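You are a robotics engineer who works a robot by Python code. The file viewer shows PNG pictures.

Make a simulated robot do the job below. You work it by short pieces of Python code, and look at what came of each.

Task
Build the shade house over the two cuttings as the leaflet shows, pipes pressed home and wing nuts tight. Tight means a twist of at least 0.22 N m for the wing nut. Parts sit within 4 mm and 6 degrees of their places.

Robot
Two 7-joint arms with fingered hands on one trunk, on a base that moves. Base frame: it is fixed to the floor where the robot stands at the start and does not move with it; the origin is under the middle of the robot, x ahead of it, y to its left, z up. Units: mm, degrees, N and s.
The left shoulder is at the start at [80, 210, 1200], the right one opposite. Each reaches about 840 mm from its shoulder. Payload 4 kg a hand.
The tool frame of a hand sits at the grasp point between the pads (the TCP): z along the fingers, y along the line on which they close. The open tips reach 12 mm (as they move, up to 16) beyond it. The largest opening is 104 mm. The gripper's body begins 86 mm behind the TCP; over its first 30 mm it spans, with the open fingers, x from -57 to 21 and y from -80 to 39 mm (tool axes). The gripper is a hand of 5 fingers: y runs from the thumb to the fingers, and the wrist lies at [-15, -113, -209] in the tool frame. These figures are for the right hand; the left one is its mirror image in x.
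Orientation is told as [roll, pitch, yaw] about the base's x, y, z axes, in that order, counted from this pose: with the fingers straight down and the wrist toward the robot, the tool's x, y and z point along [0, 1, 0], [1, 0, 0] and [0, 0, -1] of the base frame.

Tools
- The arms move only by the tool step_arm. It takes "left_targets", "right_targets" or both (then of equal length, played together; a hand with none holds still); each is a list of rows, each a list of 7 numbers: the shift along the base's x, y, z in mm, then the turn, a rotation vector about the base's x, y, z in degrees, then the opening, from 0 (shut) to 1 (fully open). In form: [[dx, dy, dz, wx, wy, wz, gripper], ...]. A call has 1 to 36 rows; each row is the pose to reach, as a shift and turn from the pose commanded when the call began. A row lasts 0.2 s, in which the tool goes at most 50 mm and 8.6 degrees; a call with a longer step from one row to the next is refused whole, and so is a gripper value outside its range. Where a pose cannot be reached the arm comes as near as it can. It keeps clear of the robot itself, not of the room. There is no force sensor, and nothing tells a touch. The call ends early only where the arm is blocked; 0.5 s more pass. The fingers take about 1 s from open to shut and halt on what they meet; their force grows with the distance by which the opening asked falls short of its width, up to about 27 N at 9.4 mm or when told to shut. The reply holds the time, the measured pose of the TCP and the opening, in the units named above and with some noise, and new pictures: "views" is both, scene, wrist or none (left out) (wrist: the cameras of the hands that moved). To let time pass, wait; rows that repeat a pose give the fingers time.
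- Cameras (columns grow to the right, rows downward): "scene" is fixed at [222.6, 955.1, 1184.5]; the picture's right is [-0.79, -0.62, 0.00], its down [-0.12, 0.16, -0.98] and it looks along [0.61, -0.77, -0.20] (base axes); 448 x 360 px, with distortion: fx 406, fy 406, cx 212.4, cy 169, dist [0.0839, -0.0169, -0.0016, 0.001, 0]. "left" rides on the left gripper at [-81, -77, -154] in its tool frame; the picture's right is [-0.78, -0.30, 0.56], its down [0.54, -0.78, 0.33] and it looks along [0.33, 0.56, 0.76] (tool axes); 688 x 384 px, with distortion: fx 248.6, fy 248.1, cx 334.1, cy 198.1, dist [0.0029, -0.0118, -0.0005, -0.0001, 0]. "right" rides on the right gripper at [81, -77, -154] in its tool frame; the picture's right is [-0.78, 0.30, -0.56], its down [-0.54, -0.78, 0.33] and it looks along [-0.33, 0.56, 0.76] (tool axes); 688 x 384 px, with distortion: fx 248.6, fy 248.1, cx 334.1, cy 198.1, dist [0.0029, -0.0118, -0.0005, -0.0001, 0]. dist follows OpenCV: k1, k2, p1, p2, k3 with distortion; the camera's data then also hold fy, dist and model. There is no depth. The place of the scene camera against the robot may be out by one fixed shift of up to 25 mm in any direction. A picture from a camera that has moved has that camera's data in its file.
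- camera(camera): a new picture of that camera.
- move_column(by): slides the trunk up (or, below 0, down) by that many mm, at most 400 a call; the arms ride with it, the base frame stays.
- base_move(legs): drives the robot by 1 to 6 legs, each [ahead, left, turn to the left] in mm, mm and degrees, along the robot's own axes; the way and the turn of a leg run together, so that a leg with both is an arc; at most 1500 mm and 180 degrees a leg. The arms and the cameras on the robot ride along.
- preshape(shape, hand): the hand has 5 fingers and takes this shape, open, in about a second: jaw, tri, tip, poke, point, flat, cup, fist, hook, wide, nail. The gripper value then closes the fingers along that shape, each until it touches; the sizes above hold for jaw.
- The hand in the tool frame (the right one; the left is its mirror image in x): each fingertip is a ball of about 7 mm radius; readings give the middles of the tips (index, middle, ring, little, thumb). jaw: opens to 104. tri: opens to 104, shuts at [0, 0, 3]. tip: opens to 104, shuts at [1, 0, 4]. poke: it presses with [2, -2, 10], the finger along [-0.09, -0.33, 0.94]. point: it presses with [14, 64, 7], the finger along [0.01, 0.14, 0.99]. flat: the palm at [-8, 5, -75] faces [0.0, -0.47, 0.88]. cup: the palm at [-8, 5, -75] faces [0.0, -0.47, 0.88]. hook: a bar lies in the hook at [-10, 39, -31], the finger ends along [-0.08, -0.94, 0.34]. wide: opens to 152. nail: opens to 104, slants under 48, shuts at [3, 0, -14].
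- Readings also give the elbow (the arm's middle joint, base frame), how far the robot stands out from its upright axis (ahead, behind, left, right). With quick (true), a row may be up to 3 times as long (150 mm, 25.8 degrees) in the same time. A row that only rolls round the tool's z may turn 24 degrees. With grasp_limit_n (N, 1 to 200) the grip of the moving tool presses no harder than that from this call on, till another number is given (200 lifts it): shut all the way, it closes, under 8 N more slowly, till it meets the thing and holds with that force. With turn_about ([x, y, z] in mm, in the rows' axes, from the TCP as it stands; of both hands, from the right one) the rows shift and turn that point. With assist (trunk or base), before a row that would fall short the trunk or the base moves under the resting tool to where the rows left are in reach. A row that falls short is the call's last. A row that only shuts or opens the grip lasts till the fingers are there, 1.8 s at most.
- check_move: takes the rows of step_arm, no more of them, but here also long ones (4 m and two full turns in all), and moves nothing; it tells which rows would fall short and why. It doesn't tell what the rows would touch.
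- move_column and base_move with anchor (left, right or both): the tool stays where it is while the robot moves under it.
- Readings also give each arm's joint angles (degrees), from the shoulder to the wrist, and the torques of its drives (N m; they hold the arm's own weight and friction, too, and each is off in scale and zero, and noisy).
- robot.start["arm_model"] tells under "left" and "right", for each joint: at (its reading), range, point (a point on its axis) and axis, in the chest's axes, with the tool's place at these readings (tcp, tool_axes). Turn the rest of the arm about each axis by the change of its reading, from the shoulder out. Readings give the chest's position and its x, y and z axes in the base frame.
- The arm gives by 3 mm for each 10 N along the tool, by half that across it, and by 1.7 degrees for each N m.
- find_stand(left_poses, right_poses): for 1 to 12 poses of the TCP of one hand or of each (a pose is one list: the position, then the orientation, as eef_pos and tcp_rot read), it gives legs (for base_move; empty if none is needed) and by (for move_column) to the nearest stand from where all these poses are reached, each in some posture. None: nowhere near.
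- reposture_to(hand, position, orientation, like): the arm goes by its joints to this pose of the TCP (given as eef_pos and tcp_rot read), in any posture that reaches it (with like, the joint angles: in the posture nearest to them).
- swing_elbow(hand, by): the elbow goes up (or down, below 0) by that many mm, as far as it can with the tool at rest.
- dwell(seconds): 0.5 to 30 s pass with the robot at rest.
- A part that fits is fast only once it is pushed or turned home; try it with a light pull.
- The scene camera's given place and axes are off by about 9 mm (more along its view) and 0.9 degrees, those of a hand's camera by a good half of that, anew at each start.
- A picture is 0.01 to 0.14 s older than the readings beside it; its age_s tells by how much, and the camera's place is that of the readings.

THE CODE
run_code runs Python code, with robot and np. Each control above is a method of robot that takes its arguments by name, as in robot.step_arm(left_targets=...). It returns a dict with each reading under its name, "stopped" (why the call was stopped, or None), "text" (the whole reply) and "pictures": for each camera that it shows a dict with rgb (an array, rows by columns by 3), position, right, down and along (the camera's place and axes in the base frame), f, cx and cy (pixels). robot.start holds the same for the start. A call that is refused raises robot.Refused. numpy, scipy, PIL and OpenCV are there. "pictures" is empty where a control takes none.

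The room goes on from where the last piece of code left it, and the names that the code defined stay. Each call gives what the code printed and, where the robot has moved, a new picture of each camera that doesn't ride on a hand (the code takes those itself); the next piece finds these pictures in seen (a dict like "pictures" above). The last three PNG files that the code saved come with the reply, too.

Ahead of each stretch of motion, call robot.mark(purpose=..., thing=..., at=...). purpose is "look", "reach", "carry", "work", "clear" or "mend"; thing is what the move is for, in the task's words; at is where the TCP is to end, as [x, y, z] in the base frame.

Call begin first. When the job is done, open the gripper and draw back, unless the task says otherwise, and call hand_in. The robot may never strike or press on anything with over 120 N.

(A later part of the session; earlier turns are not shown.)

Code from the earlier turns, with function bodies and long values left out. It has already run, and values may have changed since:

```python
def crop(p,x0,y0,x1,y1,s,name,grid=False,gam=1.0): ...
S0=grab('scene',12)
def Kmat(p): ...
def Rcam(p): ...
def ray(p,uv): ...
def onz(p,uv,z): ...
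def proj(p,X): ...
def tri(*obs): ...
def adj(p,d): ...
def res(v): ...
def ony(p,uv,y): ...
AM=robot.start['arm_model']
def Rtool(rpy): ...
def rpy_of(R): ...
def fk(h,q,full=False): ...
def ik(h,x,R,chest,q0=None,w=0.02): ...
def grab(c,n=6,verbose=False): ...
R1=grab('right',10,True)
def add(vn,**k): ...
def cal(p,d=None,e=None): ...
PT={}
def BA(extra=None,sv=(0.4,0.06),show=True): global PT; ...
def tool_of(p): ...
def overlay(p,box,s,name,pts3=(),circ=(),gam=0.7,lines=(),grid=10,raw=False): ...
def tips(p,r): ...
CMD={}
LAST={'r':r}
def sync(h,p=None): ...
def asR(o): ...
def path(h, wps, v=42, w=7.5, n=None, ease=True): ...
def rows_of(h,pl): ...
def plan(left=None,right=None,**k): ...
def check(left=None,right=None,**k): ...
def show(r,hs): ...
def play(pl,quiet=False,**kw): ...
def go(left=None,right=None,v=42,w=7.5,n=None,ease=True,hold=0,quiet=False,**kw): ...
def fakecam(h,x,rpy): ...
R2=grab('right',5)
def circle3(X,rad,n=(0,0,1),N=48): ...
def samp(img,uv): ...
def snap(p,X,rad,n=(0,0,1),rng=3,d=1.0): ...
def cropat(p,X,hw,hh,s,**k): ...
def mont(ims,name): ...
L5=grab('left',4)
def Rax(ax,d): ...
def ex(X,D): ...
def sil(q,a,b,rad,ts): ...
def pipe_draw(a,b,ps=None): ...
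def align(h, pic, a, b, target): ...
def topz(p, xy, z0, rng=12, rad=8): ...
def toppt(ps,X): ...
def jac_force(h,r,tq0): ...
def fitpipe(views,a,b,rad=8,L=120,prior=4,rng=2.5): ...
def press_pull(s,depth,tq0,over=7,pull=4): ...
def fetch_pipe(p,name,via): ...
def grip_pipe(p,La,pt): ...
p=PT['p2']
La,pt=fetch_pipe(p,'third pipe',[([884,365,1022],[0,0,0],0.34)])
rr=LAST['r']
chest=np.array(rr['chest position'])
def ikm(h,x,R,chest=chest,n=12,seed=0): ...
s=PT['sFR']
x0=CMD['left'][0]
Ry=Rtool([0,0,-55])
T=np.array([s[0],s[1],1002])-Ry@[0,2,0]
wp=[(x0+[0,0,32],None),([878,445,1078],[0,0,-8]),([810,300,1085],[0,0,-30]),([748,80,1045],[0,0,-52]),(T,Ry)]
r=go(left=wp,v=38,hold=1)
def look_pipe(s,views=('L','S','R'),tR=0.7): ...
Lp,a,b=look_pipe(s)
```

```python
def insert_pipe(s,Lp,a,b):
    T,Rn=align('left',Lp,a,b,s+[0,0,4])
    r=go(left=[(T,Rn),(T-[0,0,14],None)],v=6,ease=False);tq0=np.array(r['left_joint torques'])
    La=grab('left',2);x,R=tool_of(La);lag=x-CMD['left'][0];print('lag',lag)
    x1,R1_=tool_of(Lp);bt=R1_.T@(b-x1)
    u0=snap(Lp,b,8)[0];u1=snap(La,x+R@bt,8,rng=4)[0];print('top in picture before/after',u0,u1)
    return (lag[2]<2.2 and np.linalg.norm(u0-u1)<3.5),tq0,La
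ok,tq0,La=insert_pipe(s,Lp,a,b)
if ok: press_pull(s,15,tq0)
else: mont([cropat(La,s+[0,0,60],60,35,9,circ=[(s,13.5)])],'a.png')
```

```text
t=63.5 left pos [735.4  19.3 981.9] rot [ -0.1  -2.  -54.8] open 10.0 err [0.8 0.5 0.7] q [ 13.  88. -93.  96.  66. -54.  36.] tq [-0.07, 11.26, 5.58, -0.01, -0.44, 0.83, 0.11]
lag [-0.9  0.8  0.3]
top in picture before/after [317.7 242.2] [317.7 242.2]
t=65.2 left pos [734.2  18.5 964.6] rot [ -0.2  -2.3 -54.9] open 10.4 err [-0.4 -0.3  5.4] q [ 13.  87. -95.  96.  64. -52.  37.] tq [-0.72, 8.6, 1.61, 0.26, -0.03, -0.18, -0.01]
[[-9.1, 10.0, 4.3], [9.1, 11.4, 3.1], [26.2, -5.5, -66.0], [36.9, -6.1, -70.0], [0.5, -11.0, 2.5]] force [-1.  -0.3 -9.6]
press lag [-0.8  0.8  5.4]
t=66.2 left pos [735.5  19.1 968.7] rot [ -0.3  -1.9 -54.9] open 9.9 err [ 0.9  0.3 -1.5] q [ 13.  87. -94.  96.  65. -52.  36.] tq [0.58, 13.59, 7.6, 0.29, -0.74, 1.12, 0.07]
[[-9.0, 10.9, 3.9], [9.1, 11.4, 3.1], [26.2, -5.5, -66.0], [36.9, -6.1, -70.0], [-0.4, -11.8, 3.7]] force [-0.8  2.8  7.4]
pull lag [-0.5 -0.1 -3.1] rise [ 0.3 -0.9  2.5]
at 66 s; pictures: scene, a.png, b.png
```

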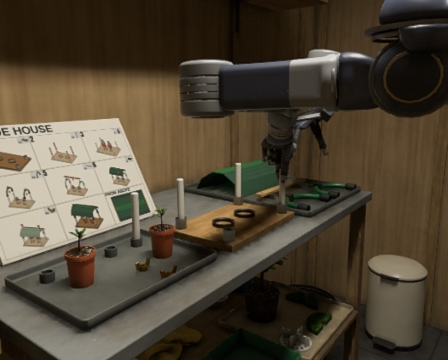

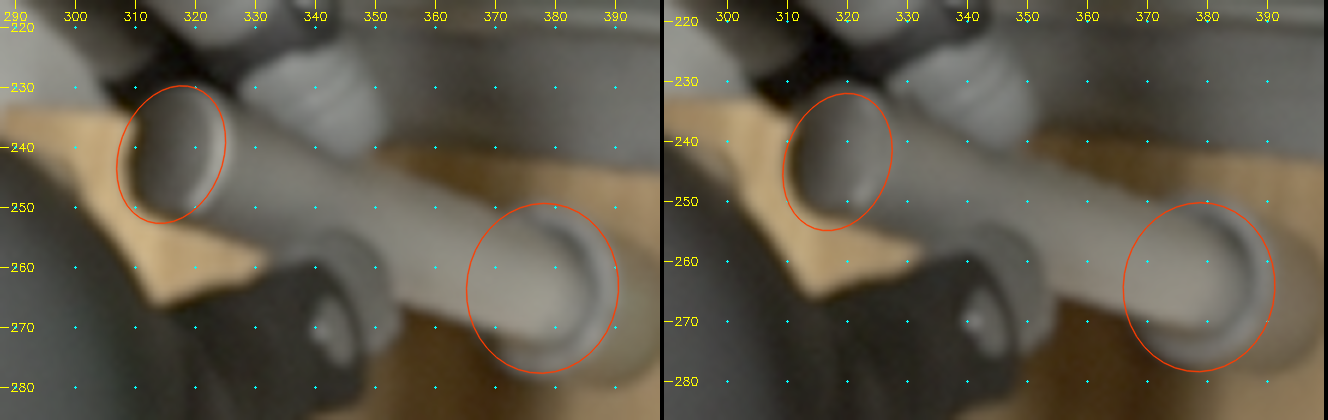

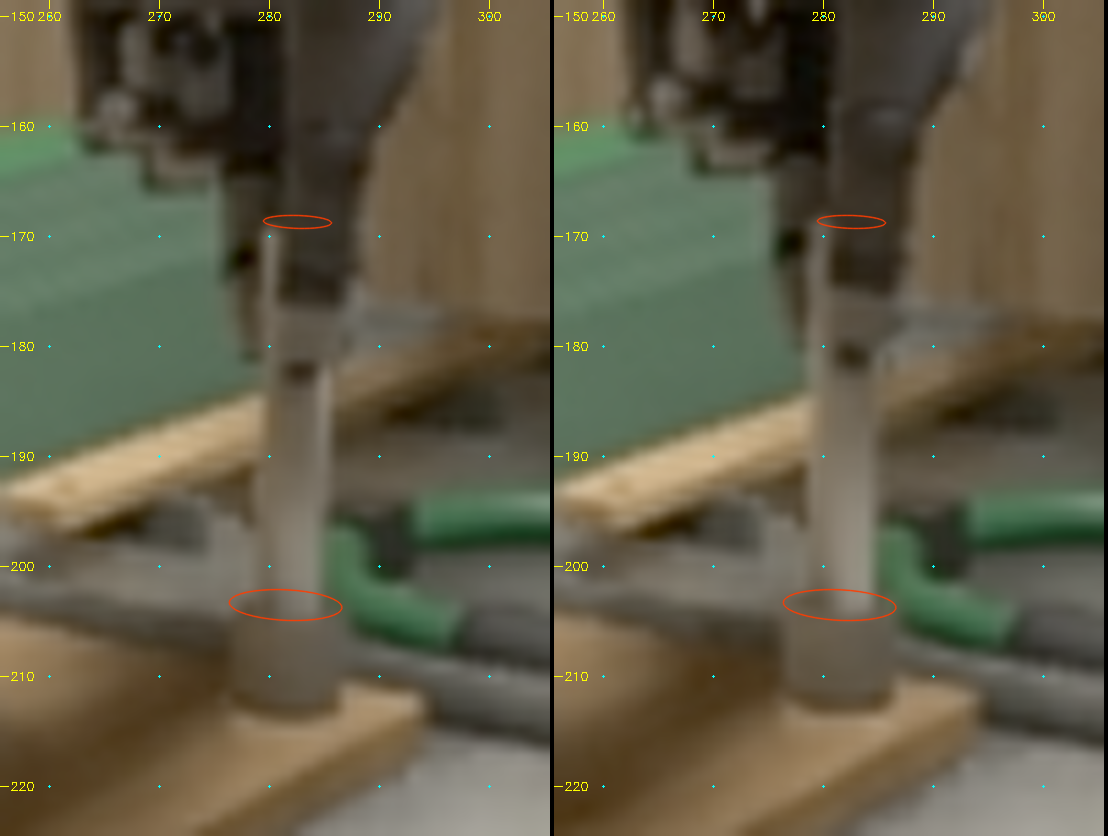

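```python
p=PT['p1']
La,pt=fetch_pipe(p,'fourth pipe',[([770,120,1030],[0,0,-35],0.34),([865,330,1030],[0,0,-5],0.34)])
if np.abs(pt[:2]-[0,2.8]).max()<3: grip_pipe(p,La,pt)
Rq=grab('right',3);Sq=grab('scene',4)
for k in ('sFR','sBR'): print(k,PT[k],toppt((Rq,Sq),[PT[k][0],PT[k][1],988]))
mont([cropat(Sq,PT[k]+[0,0,45],14,32,12,circ=[([PT[k][0],PT[k][1],988],8),(PT[k],13.5)]) for k in ('sBL','sBR','sFR')],'b.png')
```

```text
t=71.4 left pos [894.2 389.5 952. ] rot [ 0.1 -0.3  0.2] open 32.8 err [-0.5  1.   0. ] q [ 52.  86. -95.  86.  61. -55.  43.] tq [-0.07, 12.27, 5.53, 0.21, -0.49, 0.56, 0.07]
pipe in tool [ -0.9   4.4 -22.2] [ 0.6 -1.9] [ 0.1 -0.1  0.1]
t=73.7 left pos [896.5 387.5 953.1] rot [ 0.1 -0.3  0.2] open 10.4 err [ 0.2 -0.4  1.1] q [ 51.  86. -95.  85.  61. -55.  44.] tq [0.01, 12.86, 5.52, 0.5, -0.49, 0.66, 0.04]
[[-8.6, 12.6, 3.8], [9.1, 11.2, 3.8], [25.2, -6.5, -63.1], [36.0, -7.1, -68.0], [0.0, -12.1, 2.8]]
sFR [736.6  17.4 892.6] ((array([738. ,  14.3, 988.8]), [0.2, 0.2]), [[249.6, 76.9], [282.6, 168.1]])
sBR [876.8  20.4 892.8] ((array([877.6,  18.6, 988.3]), [0.6, 0.6]), [[355.9, 83.0], [238.1, 162.6]])
at 74 s; pictures: scene, a.png, b.png
```

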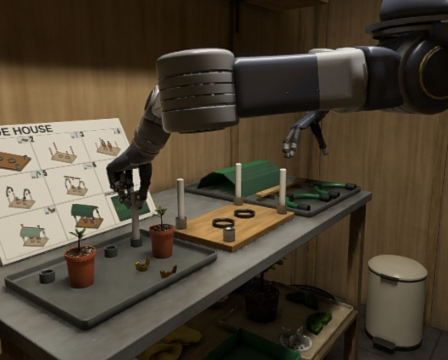

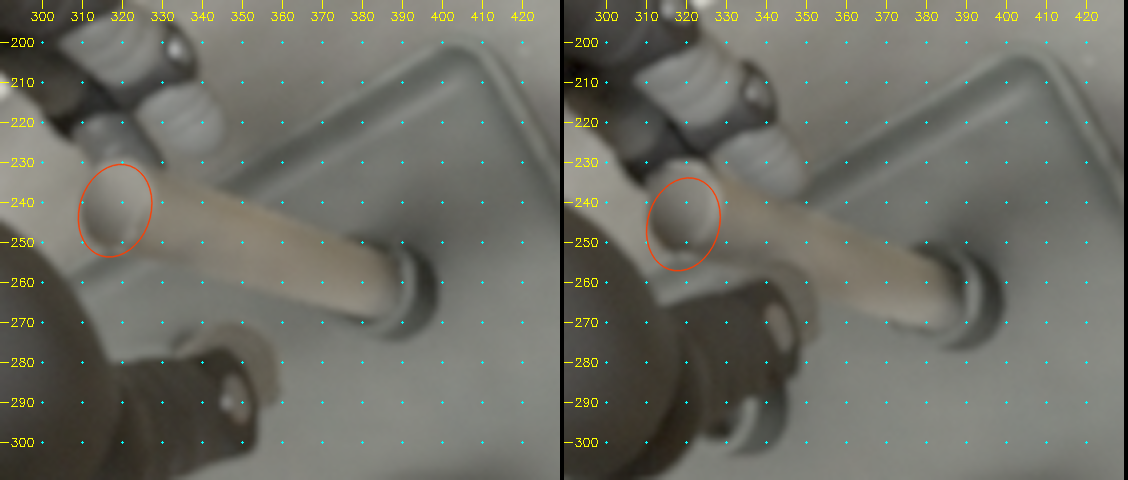

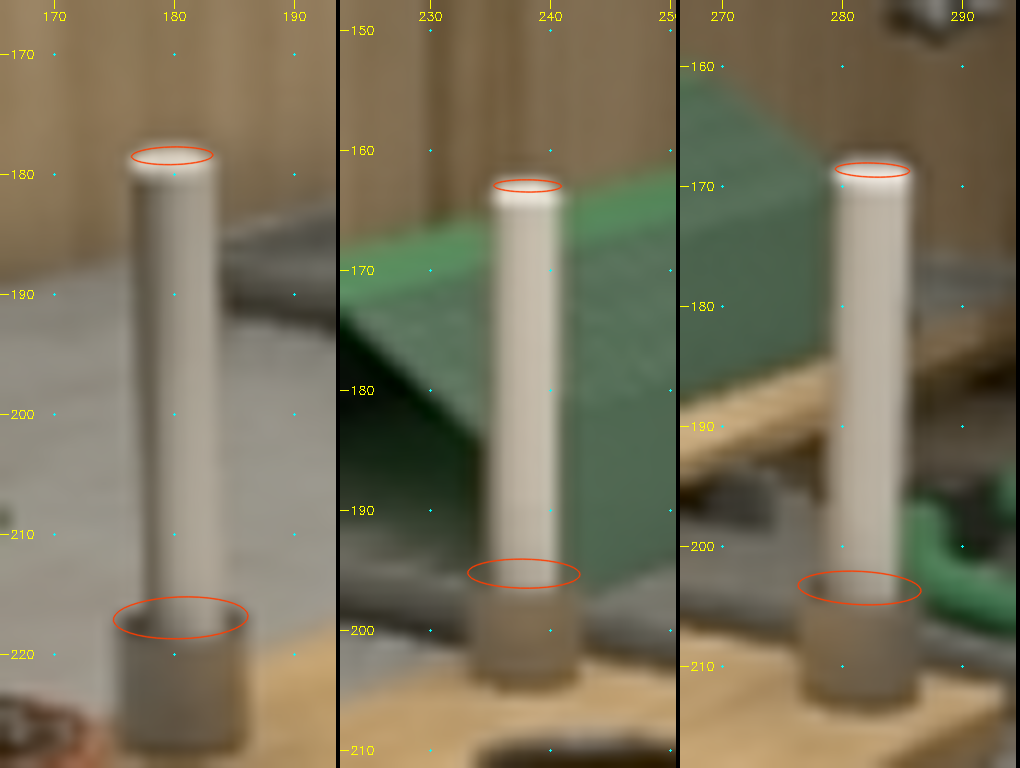

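```python
s=PT['sFL']
robot.mark(purpose='carry',thing='fourth pipe to the near left socket',at=[s[0],s[1],1003])
x0=CMD['left'][0];Ry=Rtool([0,-2,-10]);T=np.array([s[0],s[1],1002])-Ry@[0,2,0]*0+[-3,0,0]
wp=[(x0+[0,0,32],None),([872,352,1025],None),([810,312,1025],[0,-1,-6]),(T,Ry)]
r=go(left=wp,v=36,hold=1);print(r['left_fingertips'],r['left_elbow'])
Lp,a,b=look_pipe(s,tR=0.3)
```

```text
t=76.2 left pos [ 728.   267.7 1000.5] rot [  0.2  -2.1 -10. ] open 10.0 err [-0.3  0.5 -1.5] q [ 53.  93. -92. 125.  55. -70.  69.] tq [0.02, 9.0, 4.14, -0.33, -0.68, 0.39, 0.01]
[[-7.9, 13.2, 4.3], [9.1, 11.2, 3.8], [24.7, -4.0, -65.6], [37.2, -3.9, -70.9], [0.0, -12.1, 2.8]] [534.8, 593.4, 1227.5]
bottom [732.3 268.4 902.9] top [ 730.2  265.2 1022.8] lean deg (x,y) [-1.02, -1.55] dr -0.0
socket [731.3 267.2 892.8]
at 76 s; pictures: scene, a.png, b.png
```

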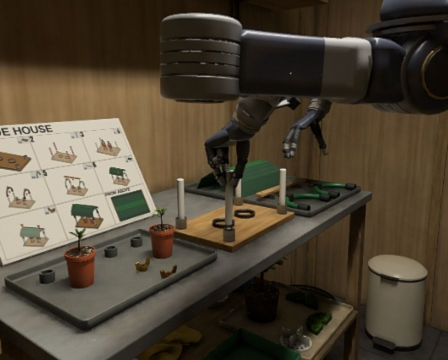

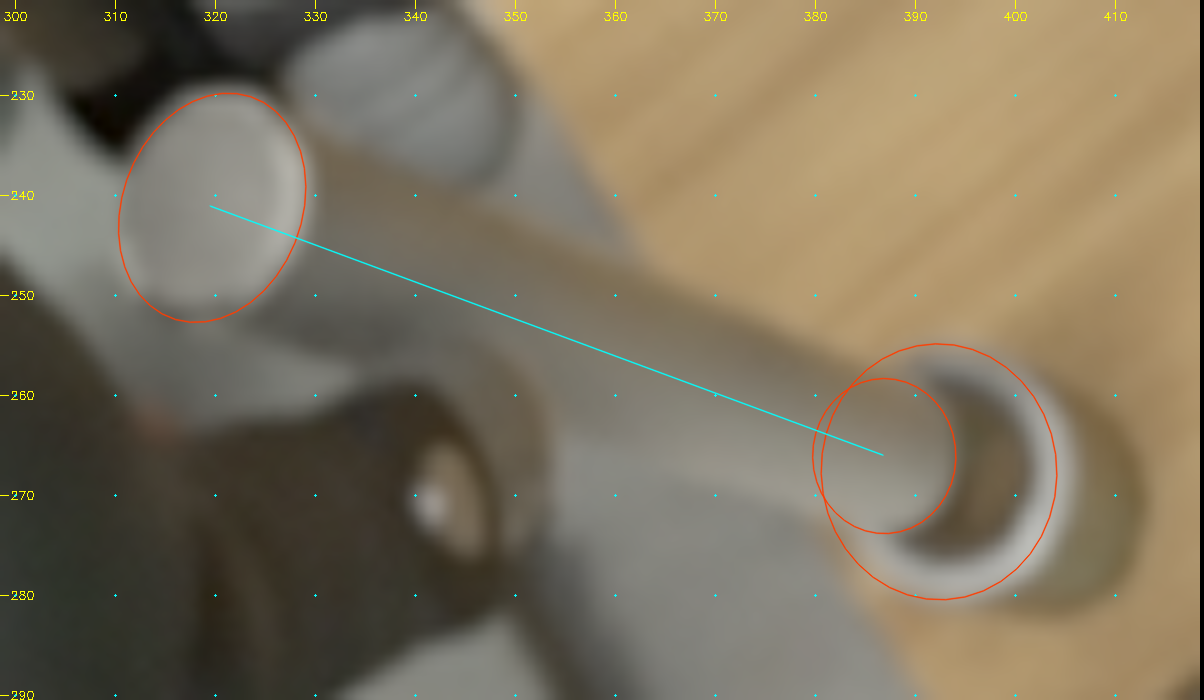

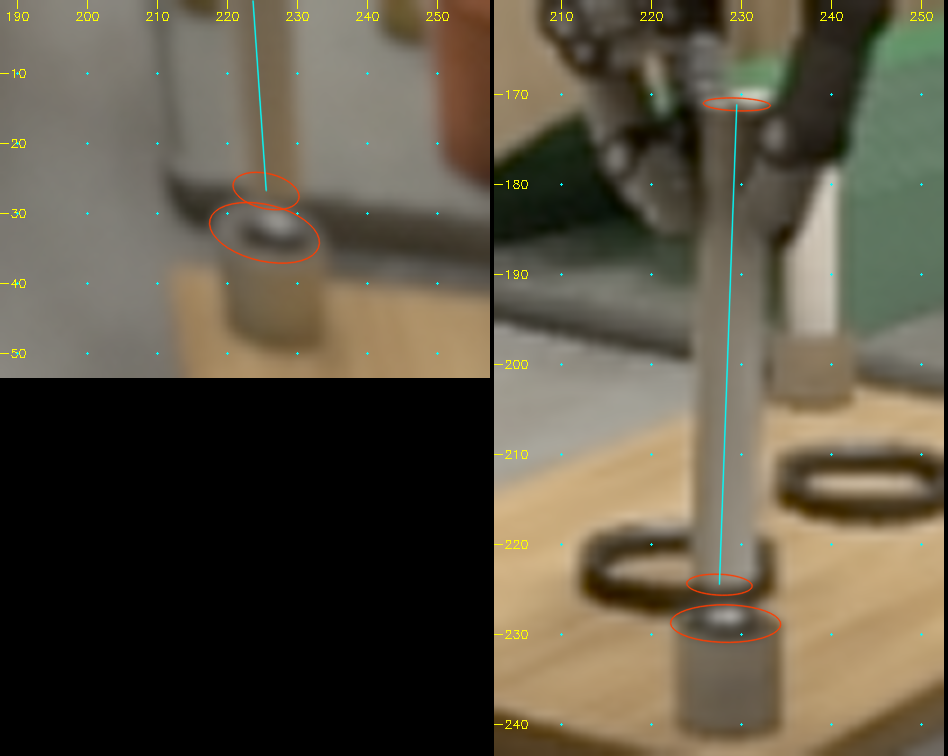

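```python
q=cal(Lp);s2=(onz(q,proj(q,s)+[1.1,0.2],s[2])+s)/2;print(s2)
ok,tq0,La=insert_pipe(s2,Lp,a,b)
if ok: press_pull(s2,15,tq0,over=8,pull=3)
else: mont([cropat(La,s+[0,0,60],60,35,9,circ=[(s,13.5)])],'a.png')
```

```text
[730.9 266.7 892.8]
t=77.5 left pos [728.8 269.1 982.9] rot [ -1.4  -1.7 -10. ] open 10.0 err [0.2 0.9 0.9] q [ 55.  89. -96. 124.  50. -67.  70.] tq [-0.17, 9.47, 4.35, 0.54, -0.68, 0.4, 0.03]
lag [-1.3  0.8 -1. ]
top in picture before/after [319.8 240.3] [319.1 240.9]
t=79.2 left pos [730.  268.2 964. ] rot [ -1.5  -2.  -10. ] open 9.5 err [1.4 0.  5. ] q [  54.   86. -100.  124.   45.  -66.   70.] tq [-0.39, 7.2, 1.38, 0.56, -0.06, 0.12, 0.0]
[[-8.0, 12.2, 4.1], [9.3, 9.4, 4.0], [25.1, -4.1, -65.2], [37.2, -6.0, -70.3], [0.0, -11.3, 2.1]] force [-0.  -1.5 -9.8]
press lag [0.4 0.2 4.6]
t=80.3 left pos [728.3 267.6 968.1] rot [ -1.4  -1.4 -10. ] open 8.4 err [-0.3 -0.6 -1.9] q [ 54.  87. -98. 124.  47. -66.  70.] tq [0.54, 10.42, 5.96, 0.86, -1.18, 0.31, -0.02]
[[-8.3, 13.2, 3.2], [8.4, 10.9, 5.1], [25.1, -4.1, -65.2], [36.8, -6.3, -70.7], [-0.1, -12.0, 2.8]] force [-1.5  1.9  6.3]
pull lag [ 1.3  1.3 -2.3] rise [0.9 1.1 4.1]
at 80 s; pictures: scene, a.png, b.png
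```

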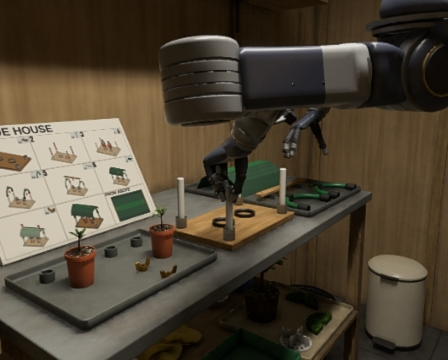

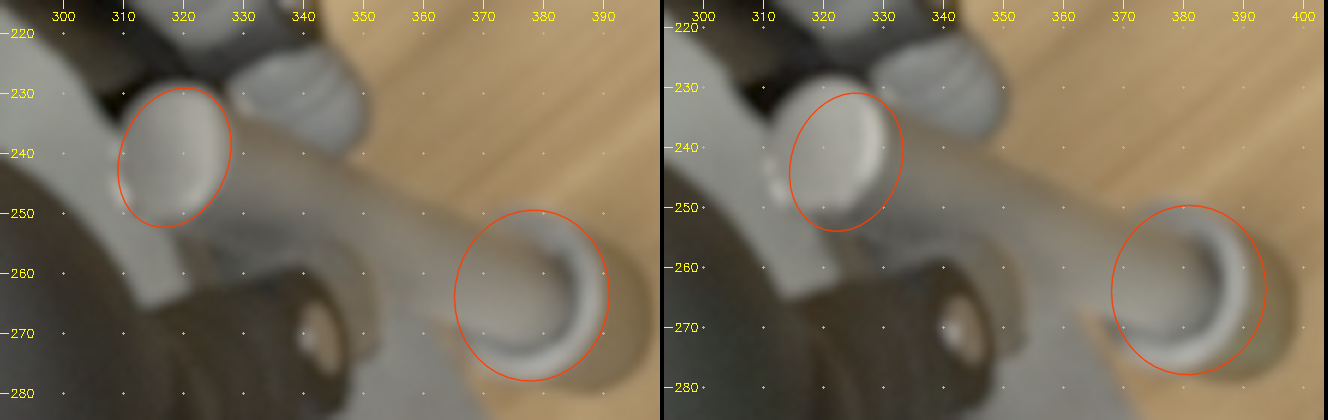

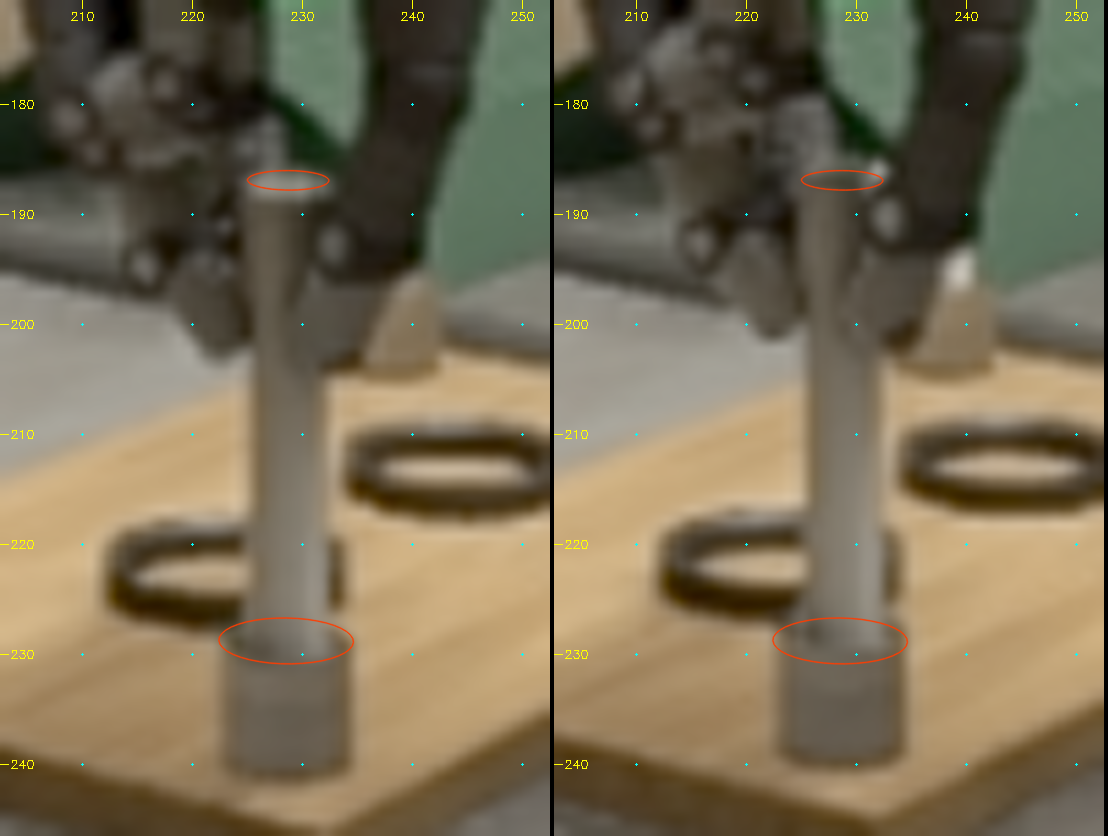

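```python
q=cal(S0)
for k,uv in (('pot1',(160.5,206.5)),('pot2',(80,227.5))):
    o,d=ray(q,uv);t=np.dot((PT[k]-o)[:2],d[:2])/np.dot(d[:2],d[:2]);print(k,'plant top',o+t*d)
x0=CMD['left'][0]
robot.mark(purpose='clear',thing='fourth pipe',at=[x0[0],x0[1],1015])
go(left=[(x0-[0,0,5],None)],n=1,ease=False,quiet=True)
go(left=[(None,None,0.32)],n=2,ease=False,quiet=True)
p=PT['pot1']
robot.mark(purpose='reach',thing='first cutting',at=[p[0],p[1],911])
r=go(left=[([x0[0],x0[1],1008],None,0.36),([770,330,1020],[0,0,-5],0.7),([p[0],p[1]-1,1000],[0,0,0],1.0)],v=38)
r=robot.preshape(shape='jaw',hand='left');LAST['r']=r;show(r,['left']);print(r['left_fingertips'])
L20=grab('left',3);S20=grab('scene',4)
uv,d=snap(L20,p,26.7);print(onz(cal(L20),uv,p[2]),d,p)
overlay(L20,(0,0,688,384),2,'a.png',circ=[(p,26.7)]+[([PT[k][0],PT[k][1],988],8) for k in ('sBL','sFL')]+[(PT[k],28) for k in ('ring1','ring2')],grid=False,gam=0.9)
mont([cropat(S20,PT[k]+[0,0,45],14,36,11,circ=[([PT[k][0],PT[k][1],988],8),(PT[k],13.5)]) for k in ('sBL','sFL','sFR')],'b.png')
```

```text
pot1 plant top [812.4 393.3 958.8]
pot2 plant top [837.3 565.4 956.9]
t=84.6 left pos [812.9 392.1 999.3] rot [-0.1 -0.1  0. ] open 97.3 err [ 0.8  0.1 -0.7] q [ 64.  92. -92. 105.  64. -61.  49.] tq [0.06, 10.63, 4.99, 0.14, -0.66, 0.58, 0.08]
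t=85.6 left pos [812.7 391.9 999.4] rot [-0.1 -0.1  0. ] open 98.8 err [ 0.6 -0.1 -0.6] q [ 64.  92. -92. 105.  64. -61.  49.] tq [0.01, 10.62, 5.34, 0.01, -0.6, 0.66, 0.05]
[[-6.0, 58.2, 2.2], [10.8, 59.2, 3.2], [28.2, 51.0, 1.5], [44.1, 47.6, -15.1], [0.2, -58.5, 2.1]]
[815.6 393.3 913.4] [-1.6 -3. ] [812.1 393.  913.4]
at 86 s; pictures: scene, a.png, b.png
```

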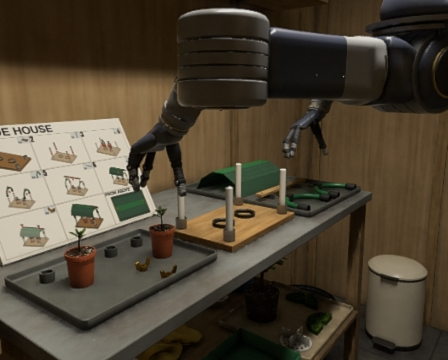

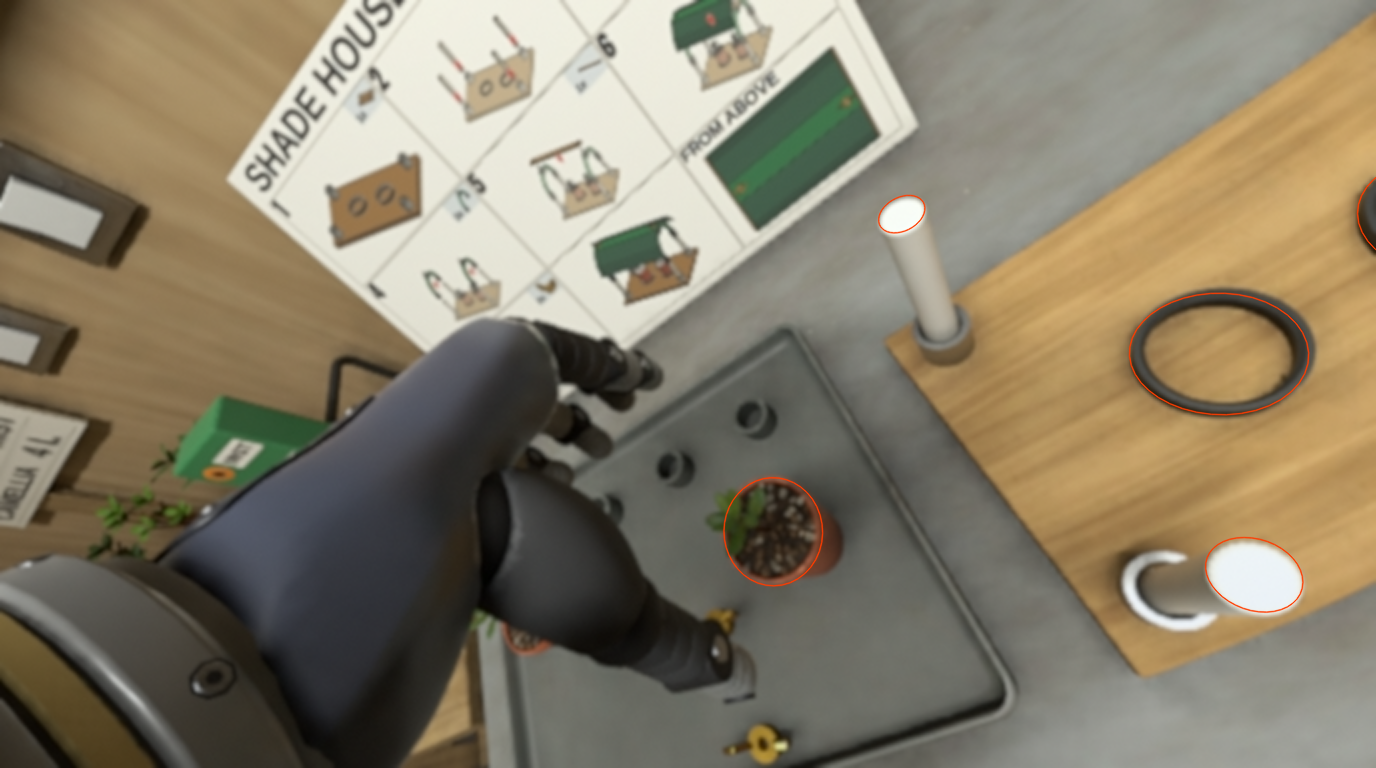

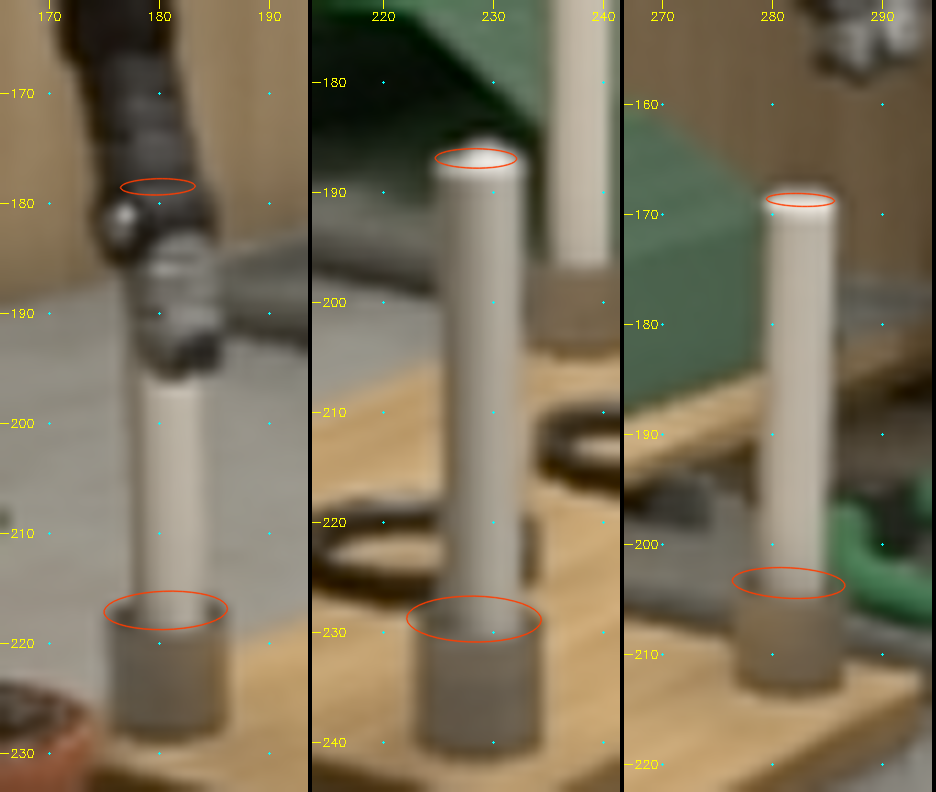

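```python
def grip_pot(p):
    T=np.array([p[0]-0.5,p[1]-1.8,909])
    r=go(left=[([T[0],T[1],960],None,0.75),(T,None,0.68)],v=30,hold=1)
    La=grab('left',2);x,R=tool_of(La);print('pot in tool',R.T@(p-x),r['left_fingertips'])
    r=go(left=[(None,None,0.44)],n=2,ease=False,hold=1,grasp_limit_n=10);print(r['left_fingertips'])
    r=go(left=[(CMD['left'][0]+[0,0,20],None)],n=2,ease=False);print(r['left_fingertips'])
    Lb=grab('left',3);Sb=grab('scene',3);x2,R2_=tool_of(Lb);pp=x2+R2_@R.T@(p-x)
    mont([overlay(La,(270,170,420,330),4,None,circ=[(p,26.7)],gam=0.6),overlay(Lb,(270,170,420,330),4,None,circ=[(pp,26.7),(pp-[0,0,58],21)],gam=0.6)],'a.png')
    mont([cropat(Sb,pp,35,45,9,circ=[(pp,26.7),(pp-[0,0,58],21)])],'b.png')
    return R.T@(p-x)
pt=grip_pot(PT['pot1'])
```

```text
t=87.1 left pos [810.7 391.9 909.6] rot [-0.1 -0.1  0. ] open 69.3 err [-0.9  0.7  0.6] q [  64.   81. -103.  103.   48.  -54.   54.] tq [0.03, 10.79, 5.11, 1.56, -0.55, 0.53, 0.05]
pot in tool [ 1.6  0.8 -3.2] [[-5.6, 41.9, 4.4], [12.2, 43.0, 3.9], [27.5, 43.7, 0.1], [43.2, 46.0, -13.9], [0.0, -39.5, 2.9]]
t=89.2 left pos [811.  391.6 909.8] rot [-0.1 -0.2  0. ] open 46.4 err [-0.6  0.4  0.8] q [  64.   81. -103.  103.   48.  -54.   54.] tq [-0.1, 10.42, 5.31, 1.24, -0.58, 0.59, 0.07]
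[[-5.9, 31.8, 4.2], [11.3, 32.4, 4.0], [27.5, 26.1, 0.3], [42.3, 28.4, -12.4], [0.0, -29.8, 3.4]]
t=90.1 left pos [811.2 391.6 929.4] rot [-0.1 -0.2  0. ] open 48.2 err [-0.4  0.4  0.4] q [  64.   84. -101.  104.   52.  -55.   53.] tq [0.08, 10.07, 4.83, 0.92, -0.67, 0.63, 0.0]
[[-5.9, 31.8, 4.2], [11.3, 32.4, 4.0], [27.5, 26.1, 0.3], [42.3, 28.4, -12.4], [0.0, -31.1, 2.6]]
at 90 s; pictures: scene, a.png, b.png
```

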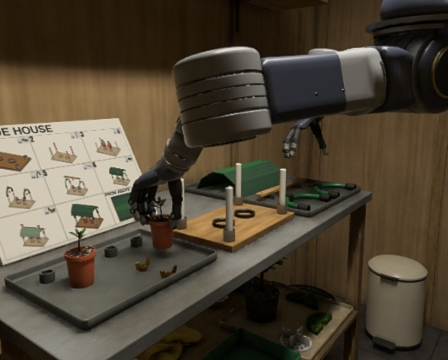

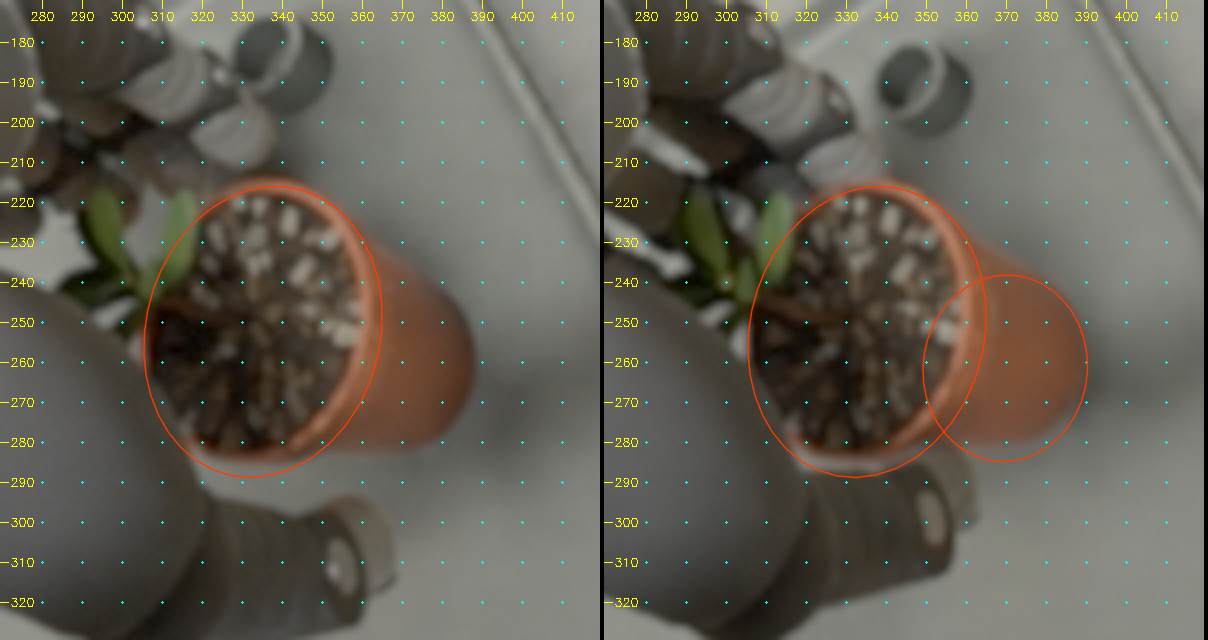

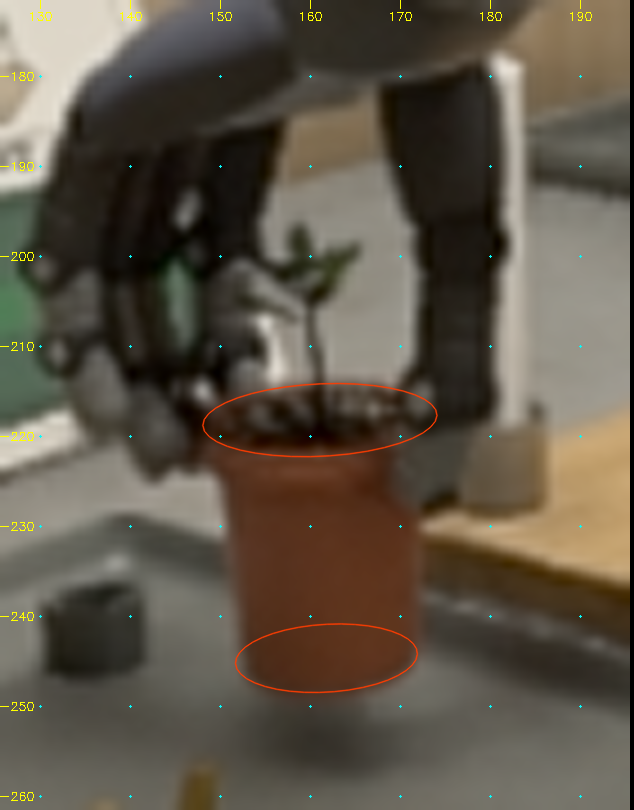

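```python
def carry_pot(g,name,pt,via,yaw=-20):
    Ry=Rtool([0,0,yaw]);T=np.array([g[0],g[1],938])-Ry@[pt[0],pt[1],0]
    robot.mark(purpose='carry',thing=name,at=(T-[0,0,16]).tolist())
    r=go(left=via+[(T+[0,0,52],Ry),(T,Ry)],v=36,hold=1);print(r['left_fingertips'])
    La=grab('left',3);Sa=grab('scene',4);Ra=grab('right',3);x,R=tool_of(La);pp=x+R@pt
    k=dict(circ=[(pp,26),(pp-[0,0,58],20),(g+[0,0,4],28)],gam=0.6)
    mont([cropat(La,pp-[0,0,30],65,60,7,**k)],'a.png')
    mont([cropat(Sa,pp-[0,0,30],25,28,13,**k),cropat(Ra,pp-[0,0,30],35,40,9,**k)],'b.png')
    print('rim centre predicted',pp,'ring',g)
    return La,Sa,Ra,pp
g=PT['ring2']
La,Sa,Ra,pp=carry_pot(g,'first cutting to the right ring',pt,[([808,385,1008],None),([803,265,1015],[0,0,-10]),([803,140,1010],[0,0,-18])])
```

```text
t=93.4 left pos [803.6  94.  936.9] rot [  0.1  -0.4 -19.8] open 45.9 err [ 0.1 -0.7 -1.1] q [ 16.  84. -99.  92.  49. -64.  69.] tq [-0.33, 12.54, 5.46, 0.63, -0.64, 0.28, 0.1]
[[-5.9, 31.8, 4.2], [11.3, 32.4, 4.0], [27.5, 26.1, 0.3], [42.3, 28.4, -12.4], [0.0, -31.1, 2.6]]
rim centre predicted [803.5  96.3 941.2] ring [804.8  95.9 872.7]
at 93 s; pictures: scene, a.png, b.png
```

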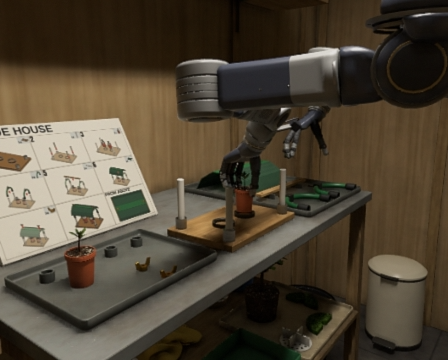

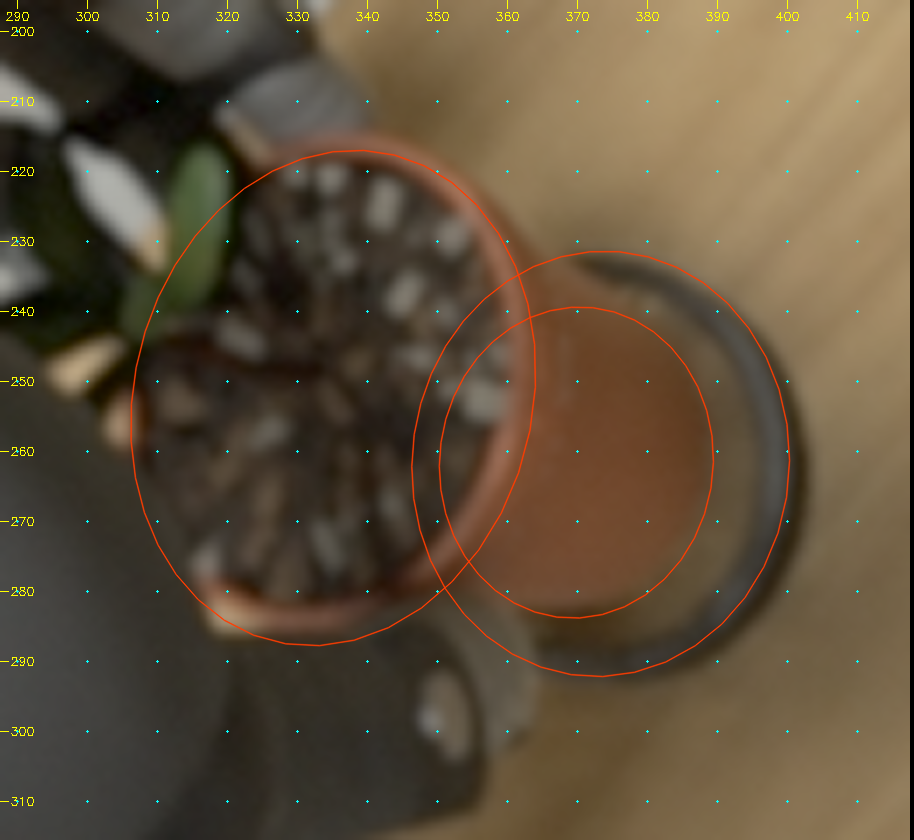

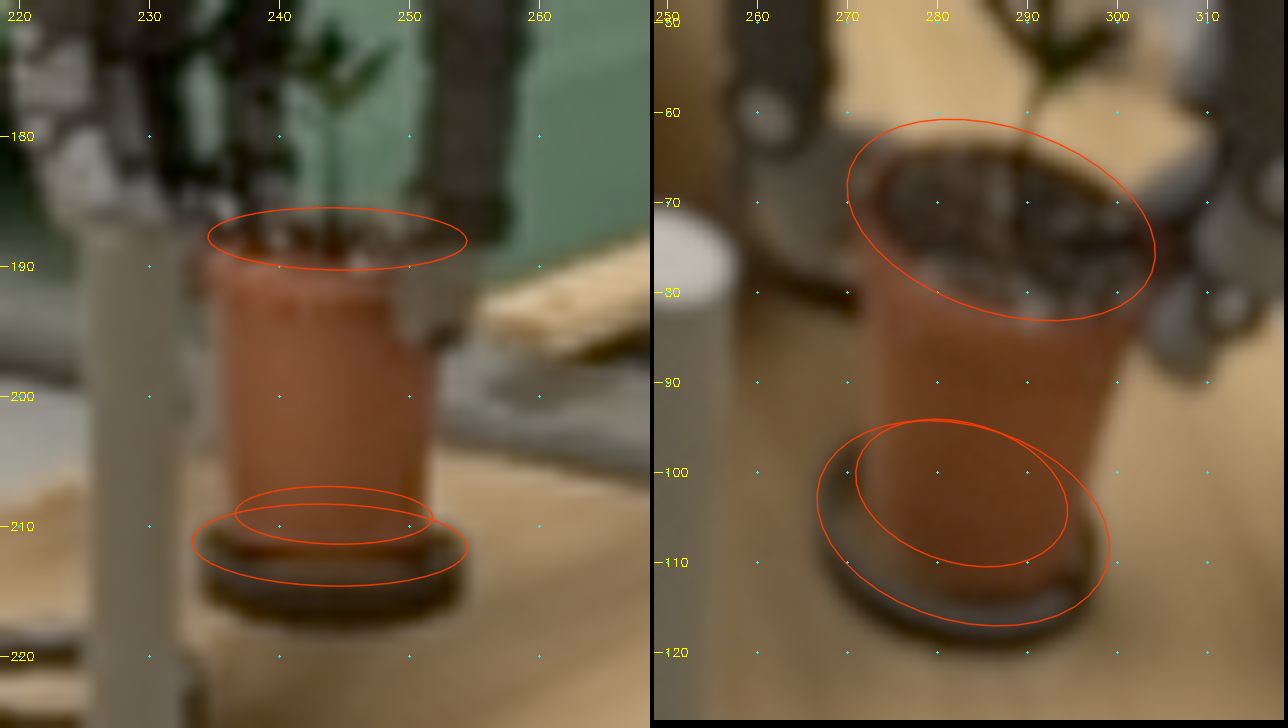

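```python
r=go(left=[(CMD['left'][0]+[-0.5,-0.3,-14],None)],n=4,ease=False);tq=r['left_joint torques']
Lb=grab('left',2);print('lag',tool_of(Lb)[0]-CMD['left'][0])
x0=CMD['left'][0]
robot.mark(purpose='clear',thing='first cutting',at=[x0[0],x0[1],1010])
go(left=[(None,None,0.68)],n=2,ease=False,quiet=True)
p=PT['pot2']
robot.mark(purpose='reach',thing='second cutting',at=[p[0],p[1],909])
r=go(left=[(x0+[0,0,75],None,0.7),([803,200,1022],[0,0,-14]),([812,350,1022],[0,0,-5]),([p[0],p[1]-2,995],[0,0,0],0.75)],v=42)
L21=grab('left',3);S21=grab('scene',4);R21=grab('right',3)
k=dict(circ=[(np.array([g[0],g[1],927]),26),(g+[0,0,4],28)],gam=0.6)
mont([cropat(S21,g+[0,0,40],25,28,11,**k),cropat(R21,g+[0,0,30],35,40,8,**k),cropat(L21,p,50,50,4,circ=[(p,26)])],'b.png')
```

```text
t=94.7 left pos [802.5  94.  923.5] rot [  0.1  -0.4 -19.8] open 45.9 err [-0.5 -0.4 -0.5] q [  16.   82. -100.   92.   47.  -63.   69.] tq [0.13, 12.34, 5.27, 1.01, -0.76, 0.37, 0.0]
lag [0.2 1.2 0.2]
t=100.4 left pos [837.5 566.8 995.3] rot [ 0.3 -0.4 -0.2] open 76.4 err [-1.1  1.3  0.3] q [ 76.  86. -88.  83.  81. -54.   8.] tq [-0.1, 13.01, 5.33, 0.72, -0.21, 0.93, 0.06]
at 100 s; pictures: scene, b.png
```

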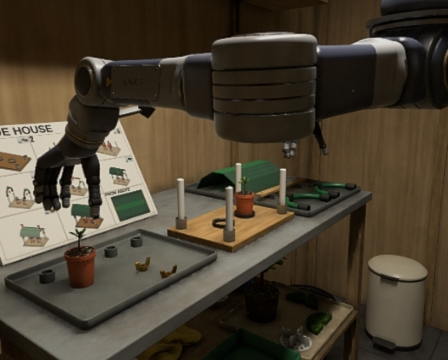

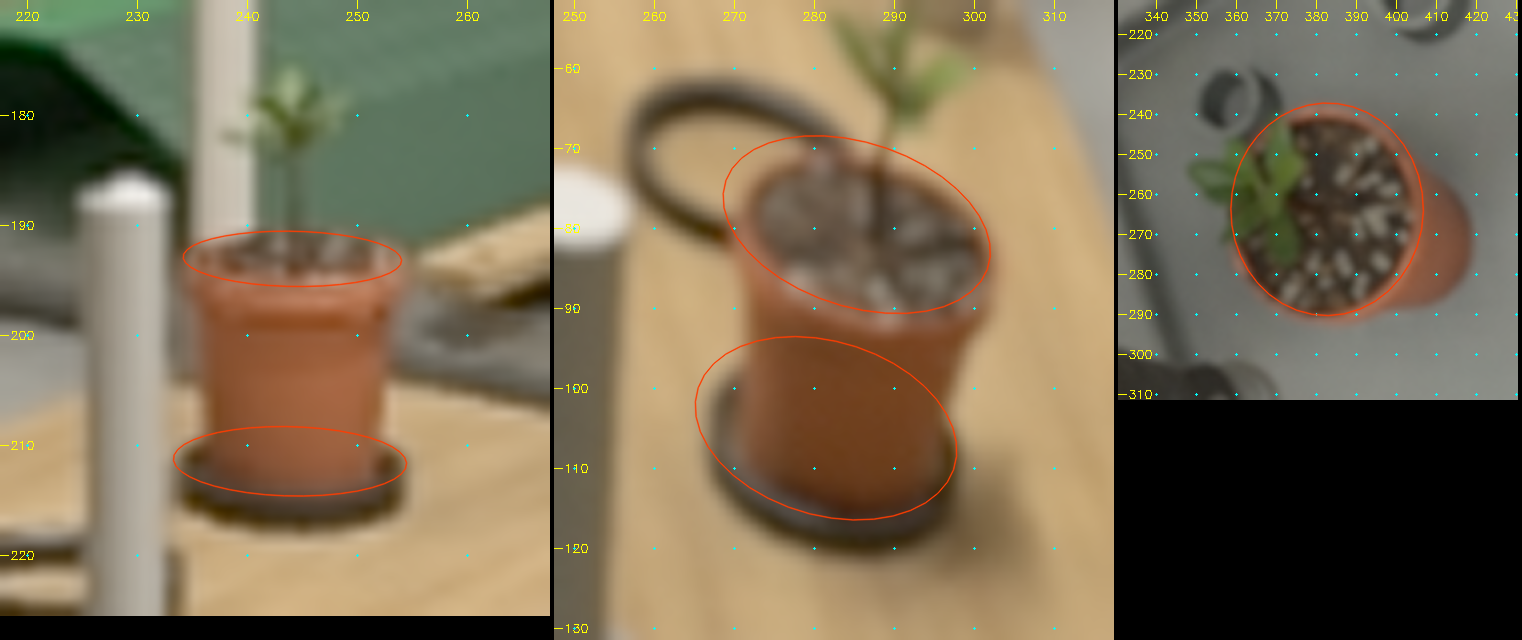

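```python
pt=grip_pot(PT['pot2']+[-0.5,-0.3,0])
if 43<LAST['r']['left_opening']<52:
    g=PT['ring1']
    La,Sa,Ra,pp=carry_pot(g,'second cutting to the left ring',pt,[([828,520,985],None),([808,360,1015],[0,0,-10]),([802,240,1014],[0,0,-18])],yaw=-20)
```

```text
t=102.5 left pos [838.  566.5 910.8] rot [ 0.3 -0.4 -0.2] open 71.6 err [0.4 1.1 1.8] q [ 75.  77. -96.  80.  73. -45.   8.] tq [-0.27, 12.84, 5.5, 1.45, -0.16, 0.83, 0.09]
pot in tool [ 0.8  0.5 -4.8] [[-5.4, 41.8, 4.2], [11.4, 43.2, 4.1], [27.8, 42.5, 0.2], [43.3, 45.1, -13.9], [-0.1, -43.1, 3.5]]
t=104.8 left pos [838.1 566.4 910.7] rot [ 0.3 -0.4 -0.2] open 45.2 err [0.5 1.  1.7] q [ 75.  77. -96.  80.  73. -45.   8.] tq [0.05, 12.75, 5.41, 1.51, -0.05, 0.83, 0.02]
[[-6.2, 30.4, 4.1], [10.7, 30.9, 3.7], [27.6, 25.0, 0.1], [43.3, 27.7, -12.2], [0.3, -31.3, 2.9]]
t=105.7 left pos [838.9 565.8 930. ] rot [ 0.3 -0.4 -0.2] open 45.9 err [1.3 0.4 1. ] q [ 76.  79. -94.  81.  74. -47.   8.] tq [-0.41, 13.21, 6.07, 0.86, -0.03, 0.86, -0.01]
[[-6.2, 30.4, 4.1], [10.7, 30.9, 3.7], [27.6, 25.0, 0.1], [43.3, 27.7, -12.2], [0.2, -32.0, 4.2]]
t=109.9 left pos [801.6 192.4 937.5] rot [  0.1  -0.2 -19.9] open 45.4 err [-0.3  1.1 -0.5] q [ 35.  83. -99. 102.  50. -60.  58.] tq [0.14, 10.66, 5.37, 1.01, -0.71, 0.55, 0.03]
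[[-6.2, 30.4, 4.1], [10.7, 30.9, 3.7], [27.6, 25.0, 0.1], [43.3, 27.7, -12.2], [0.2, -32.0, 4.2]]
rim centre predicted [802.  192.7 942.9] ring [802.7 191.8 872.6]
at 110 s; pictures: scene, a.png, b.png
```

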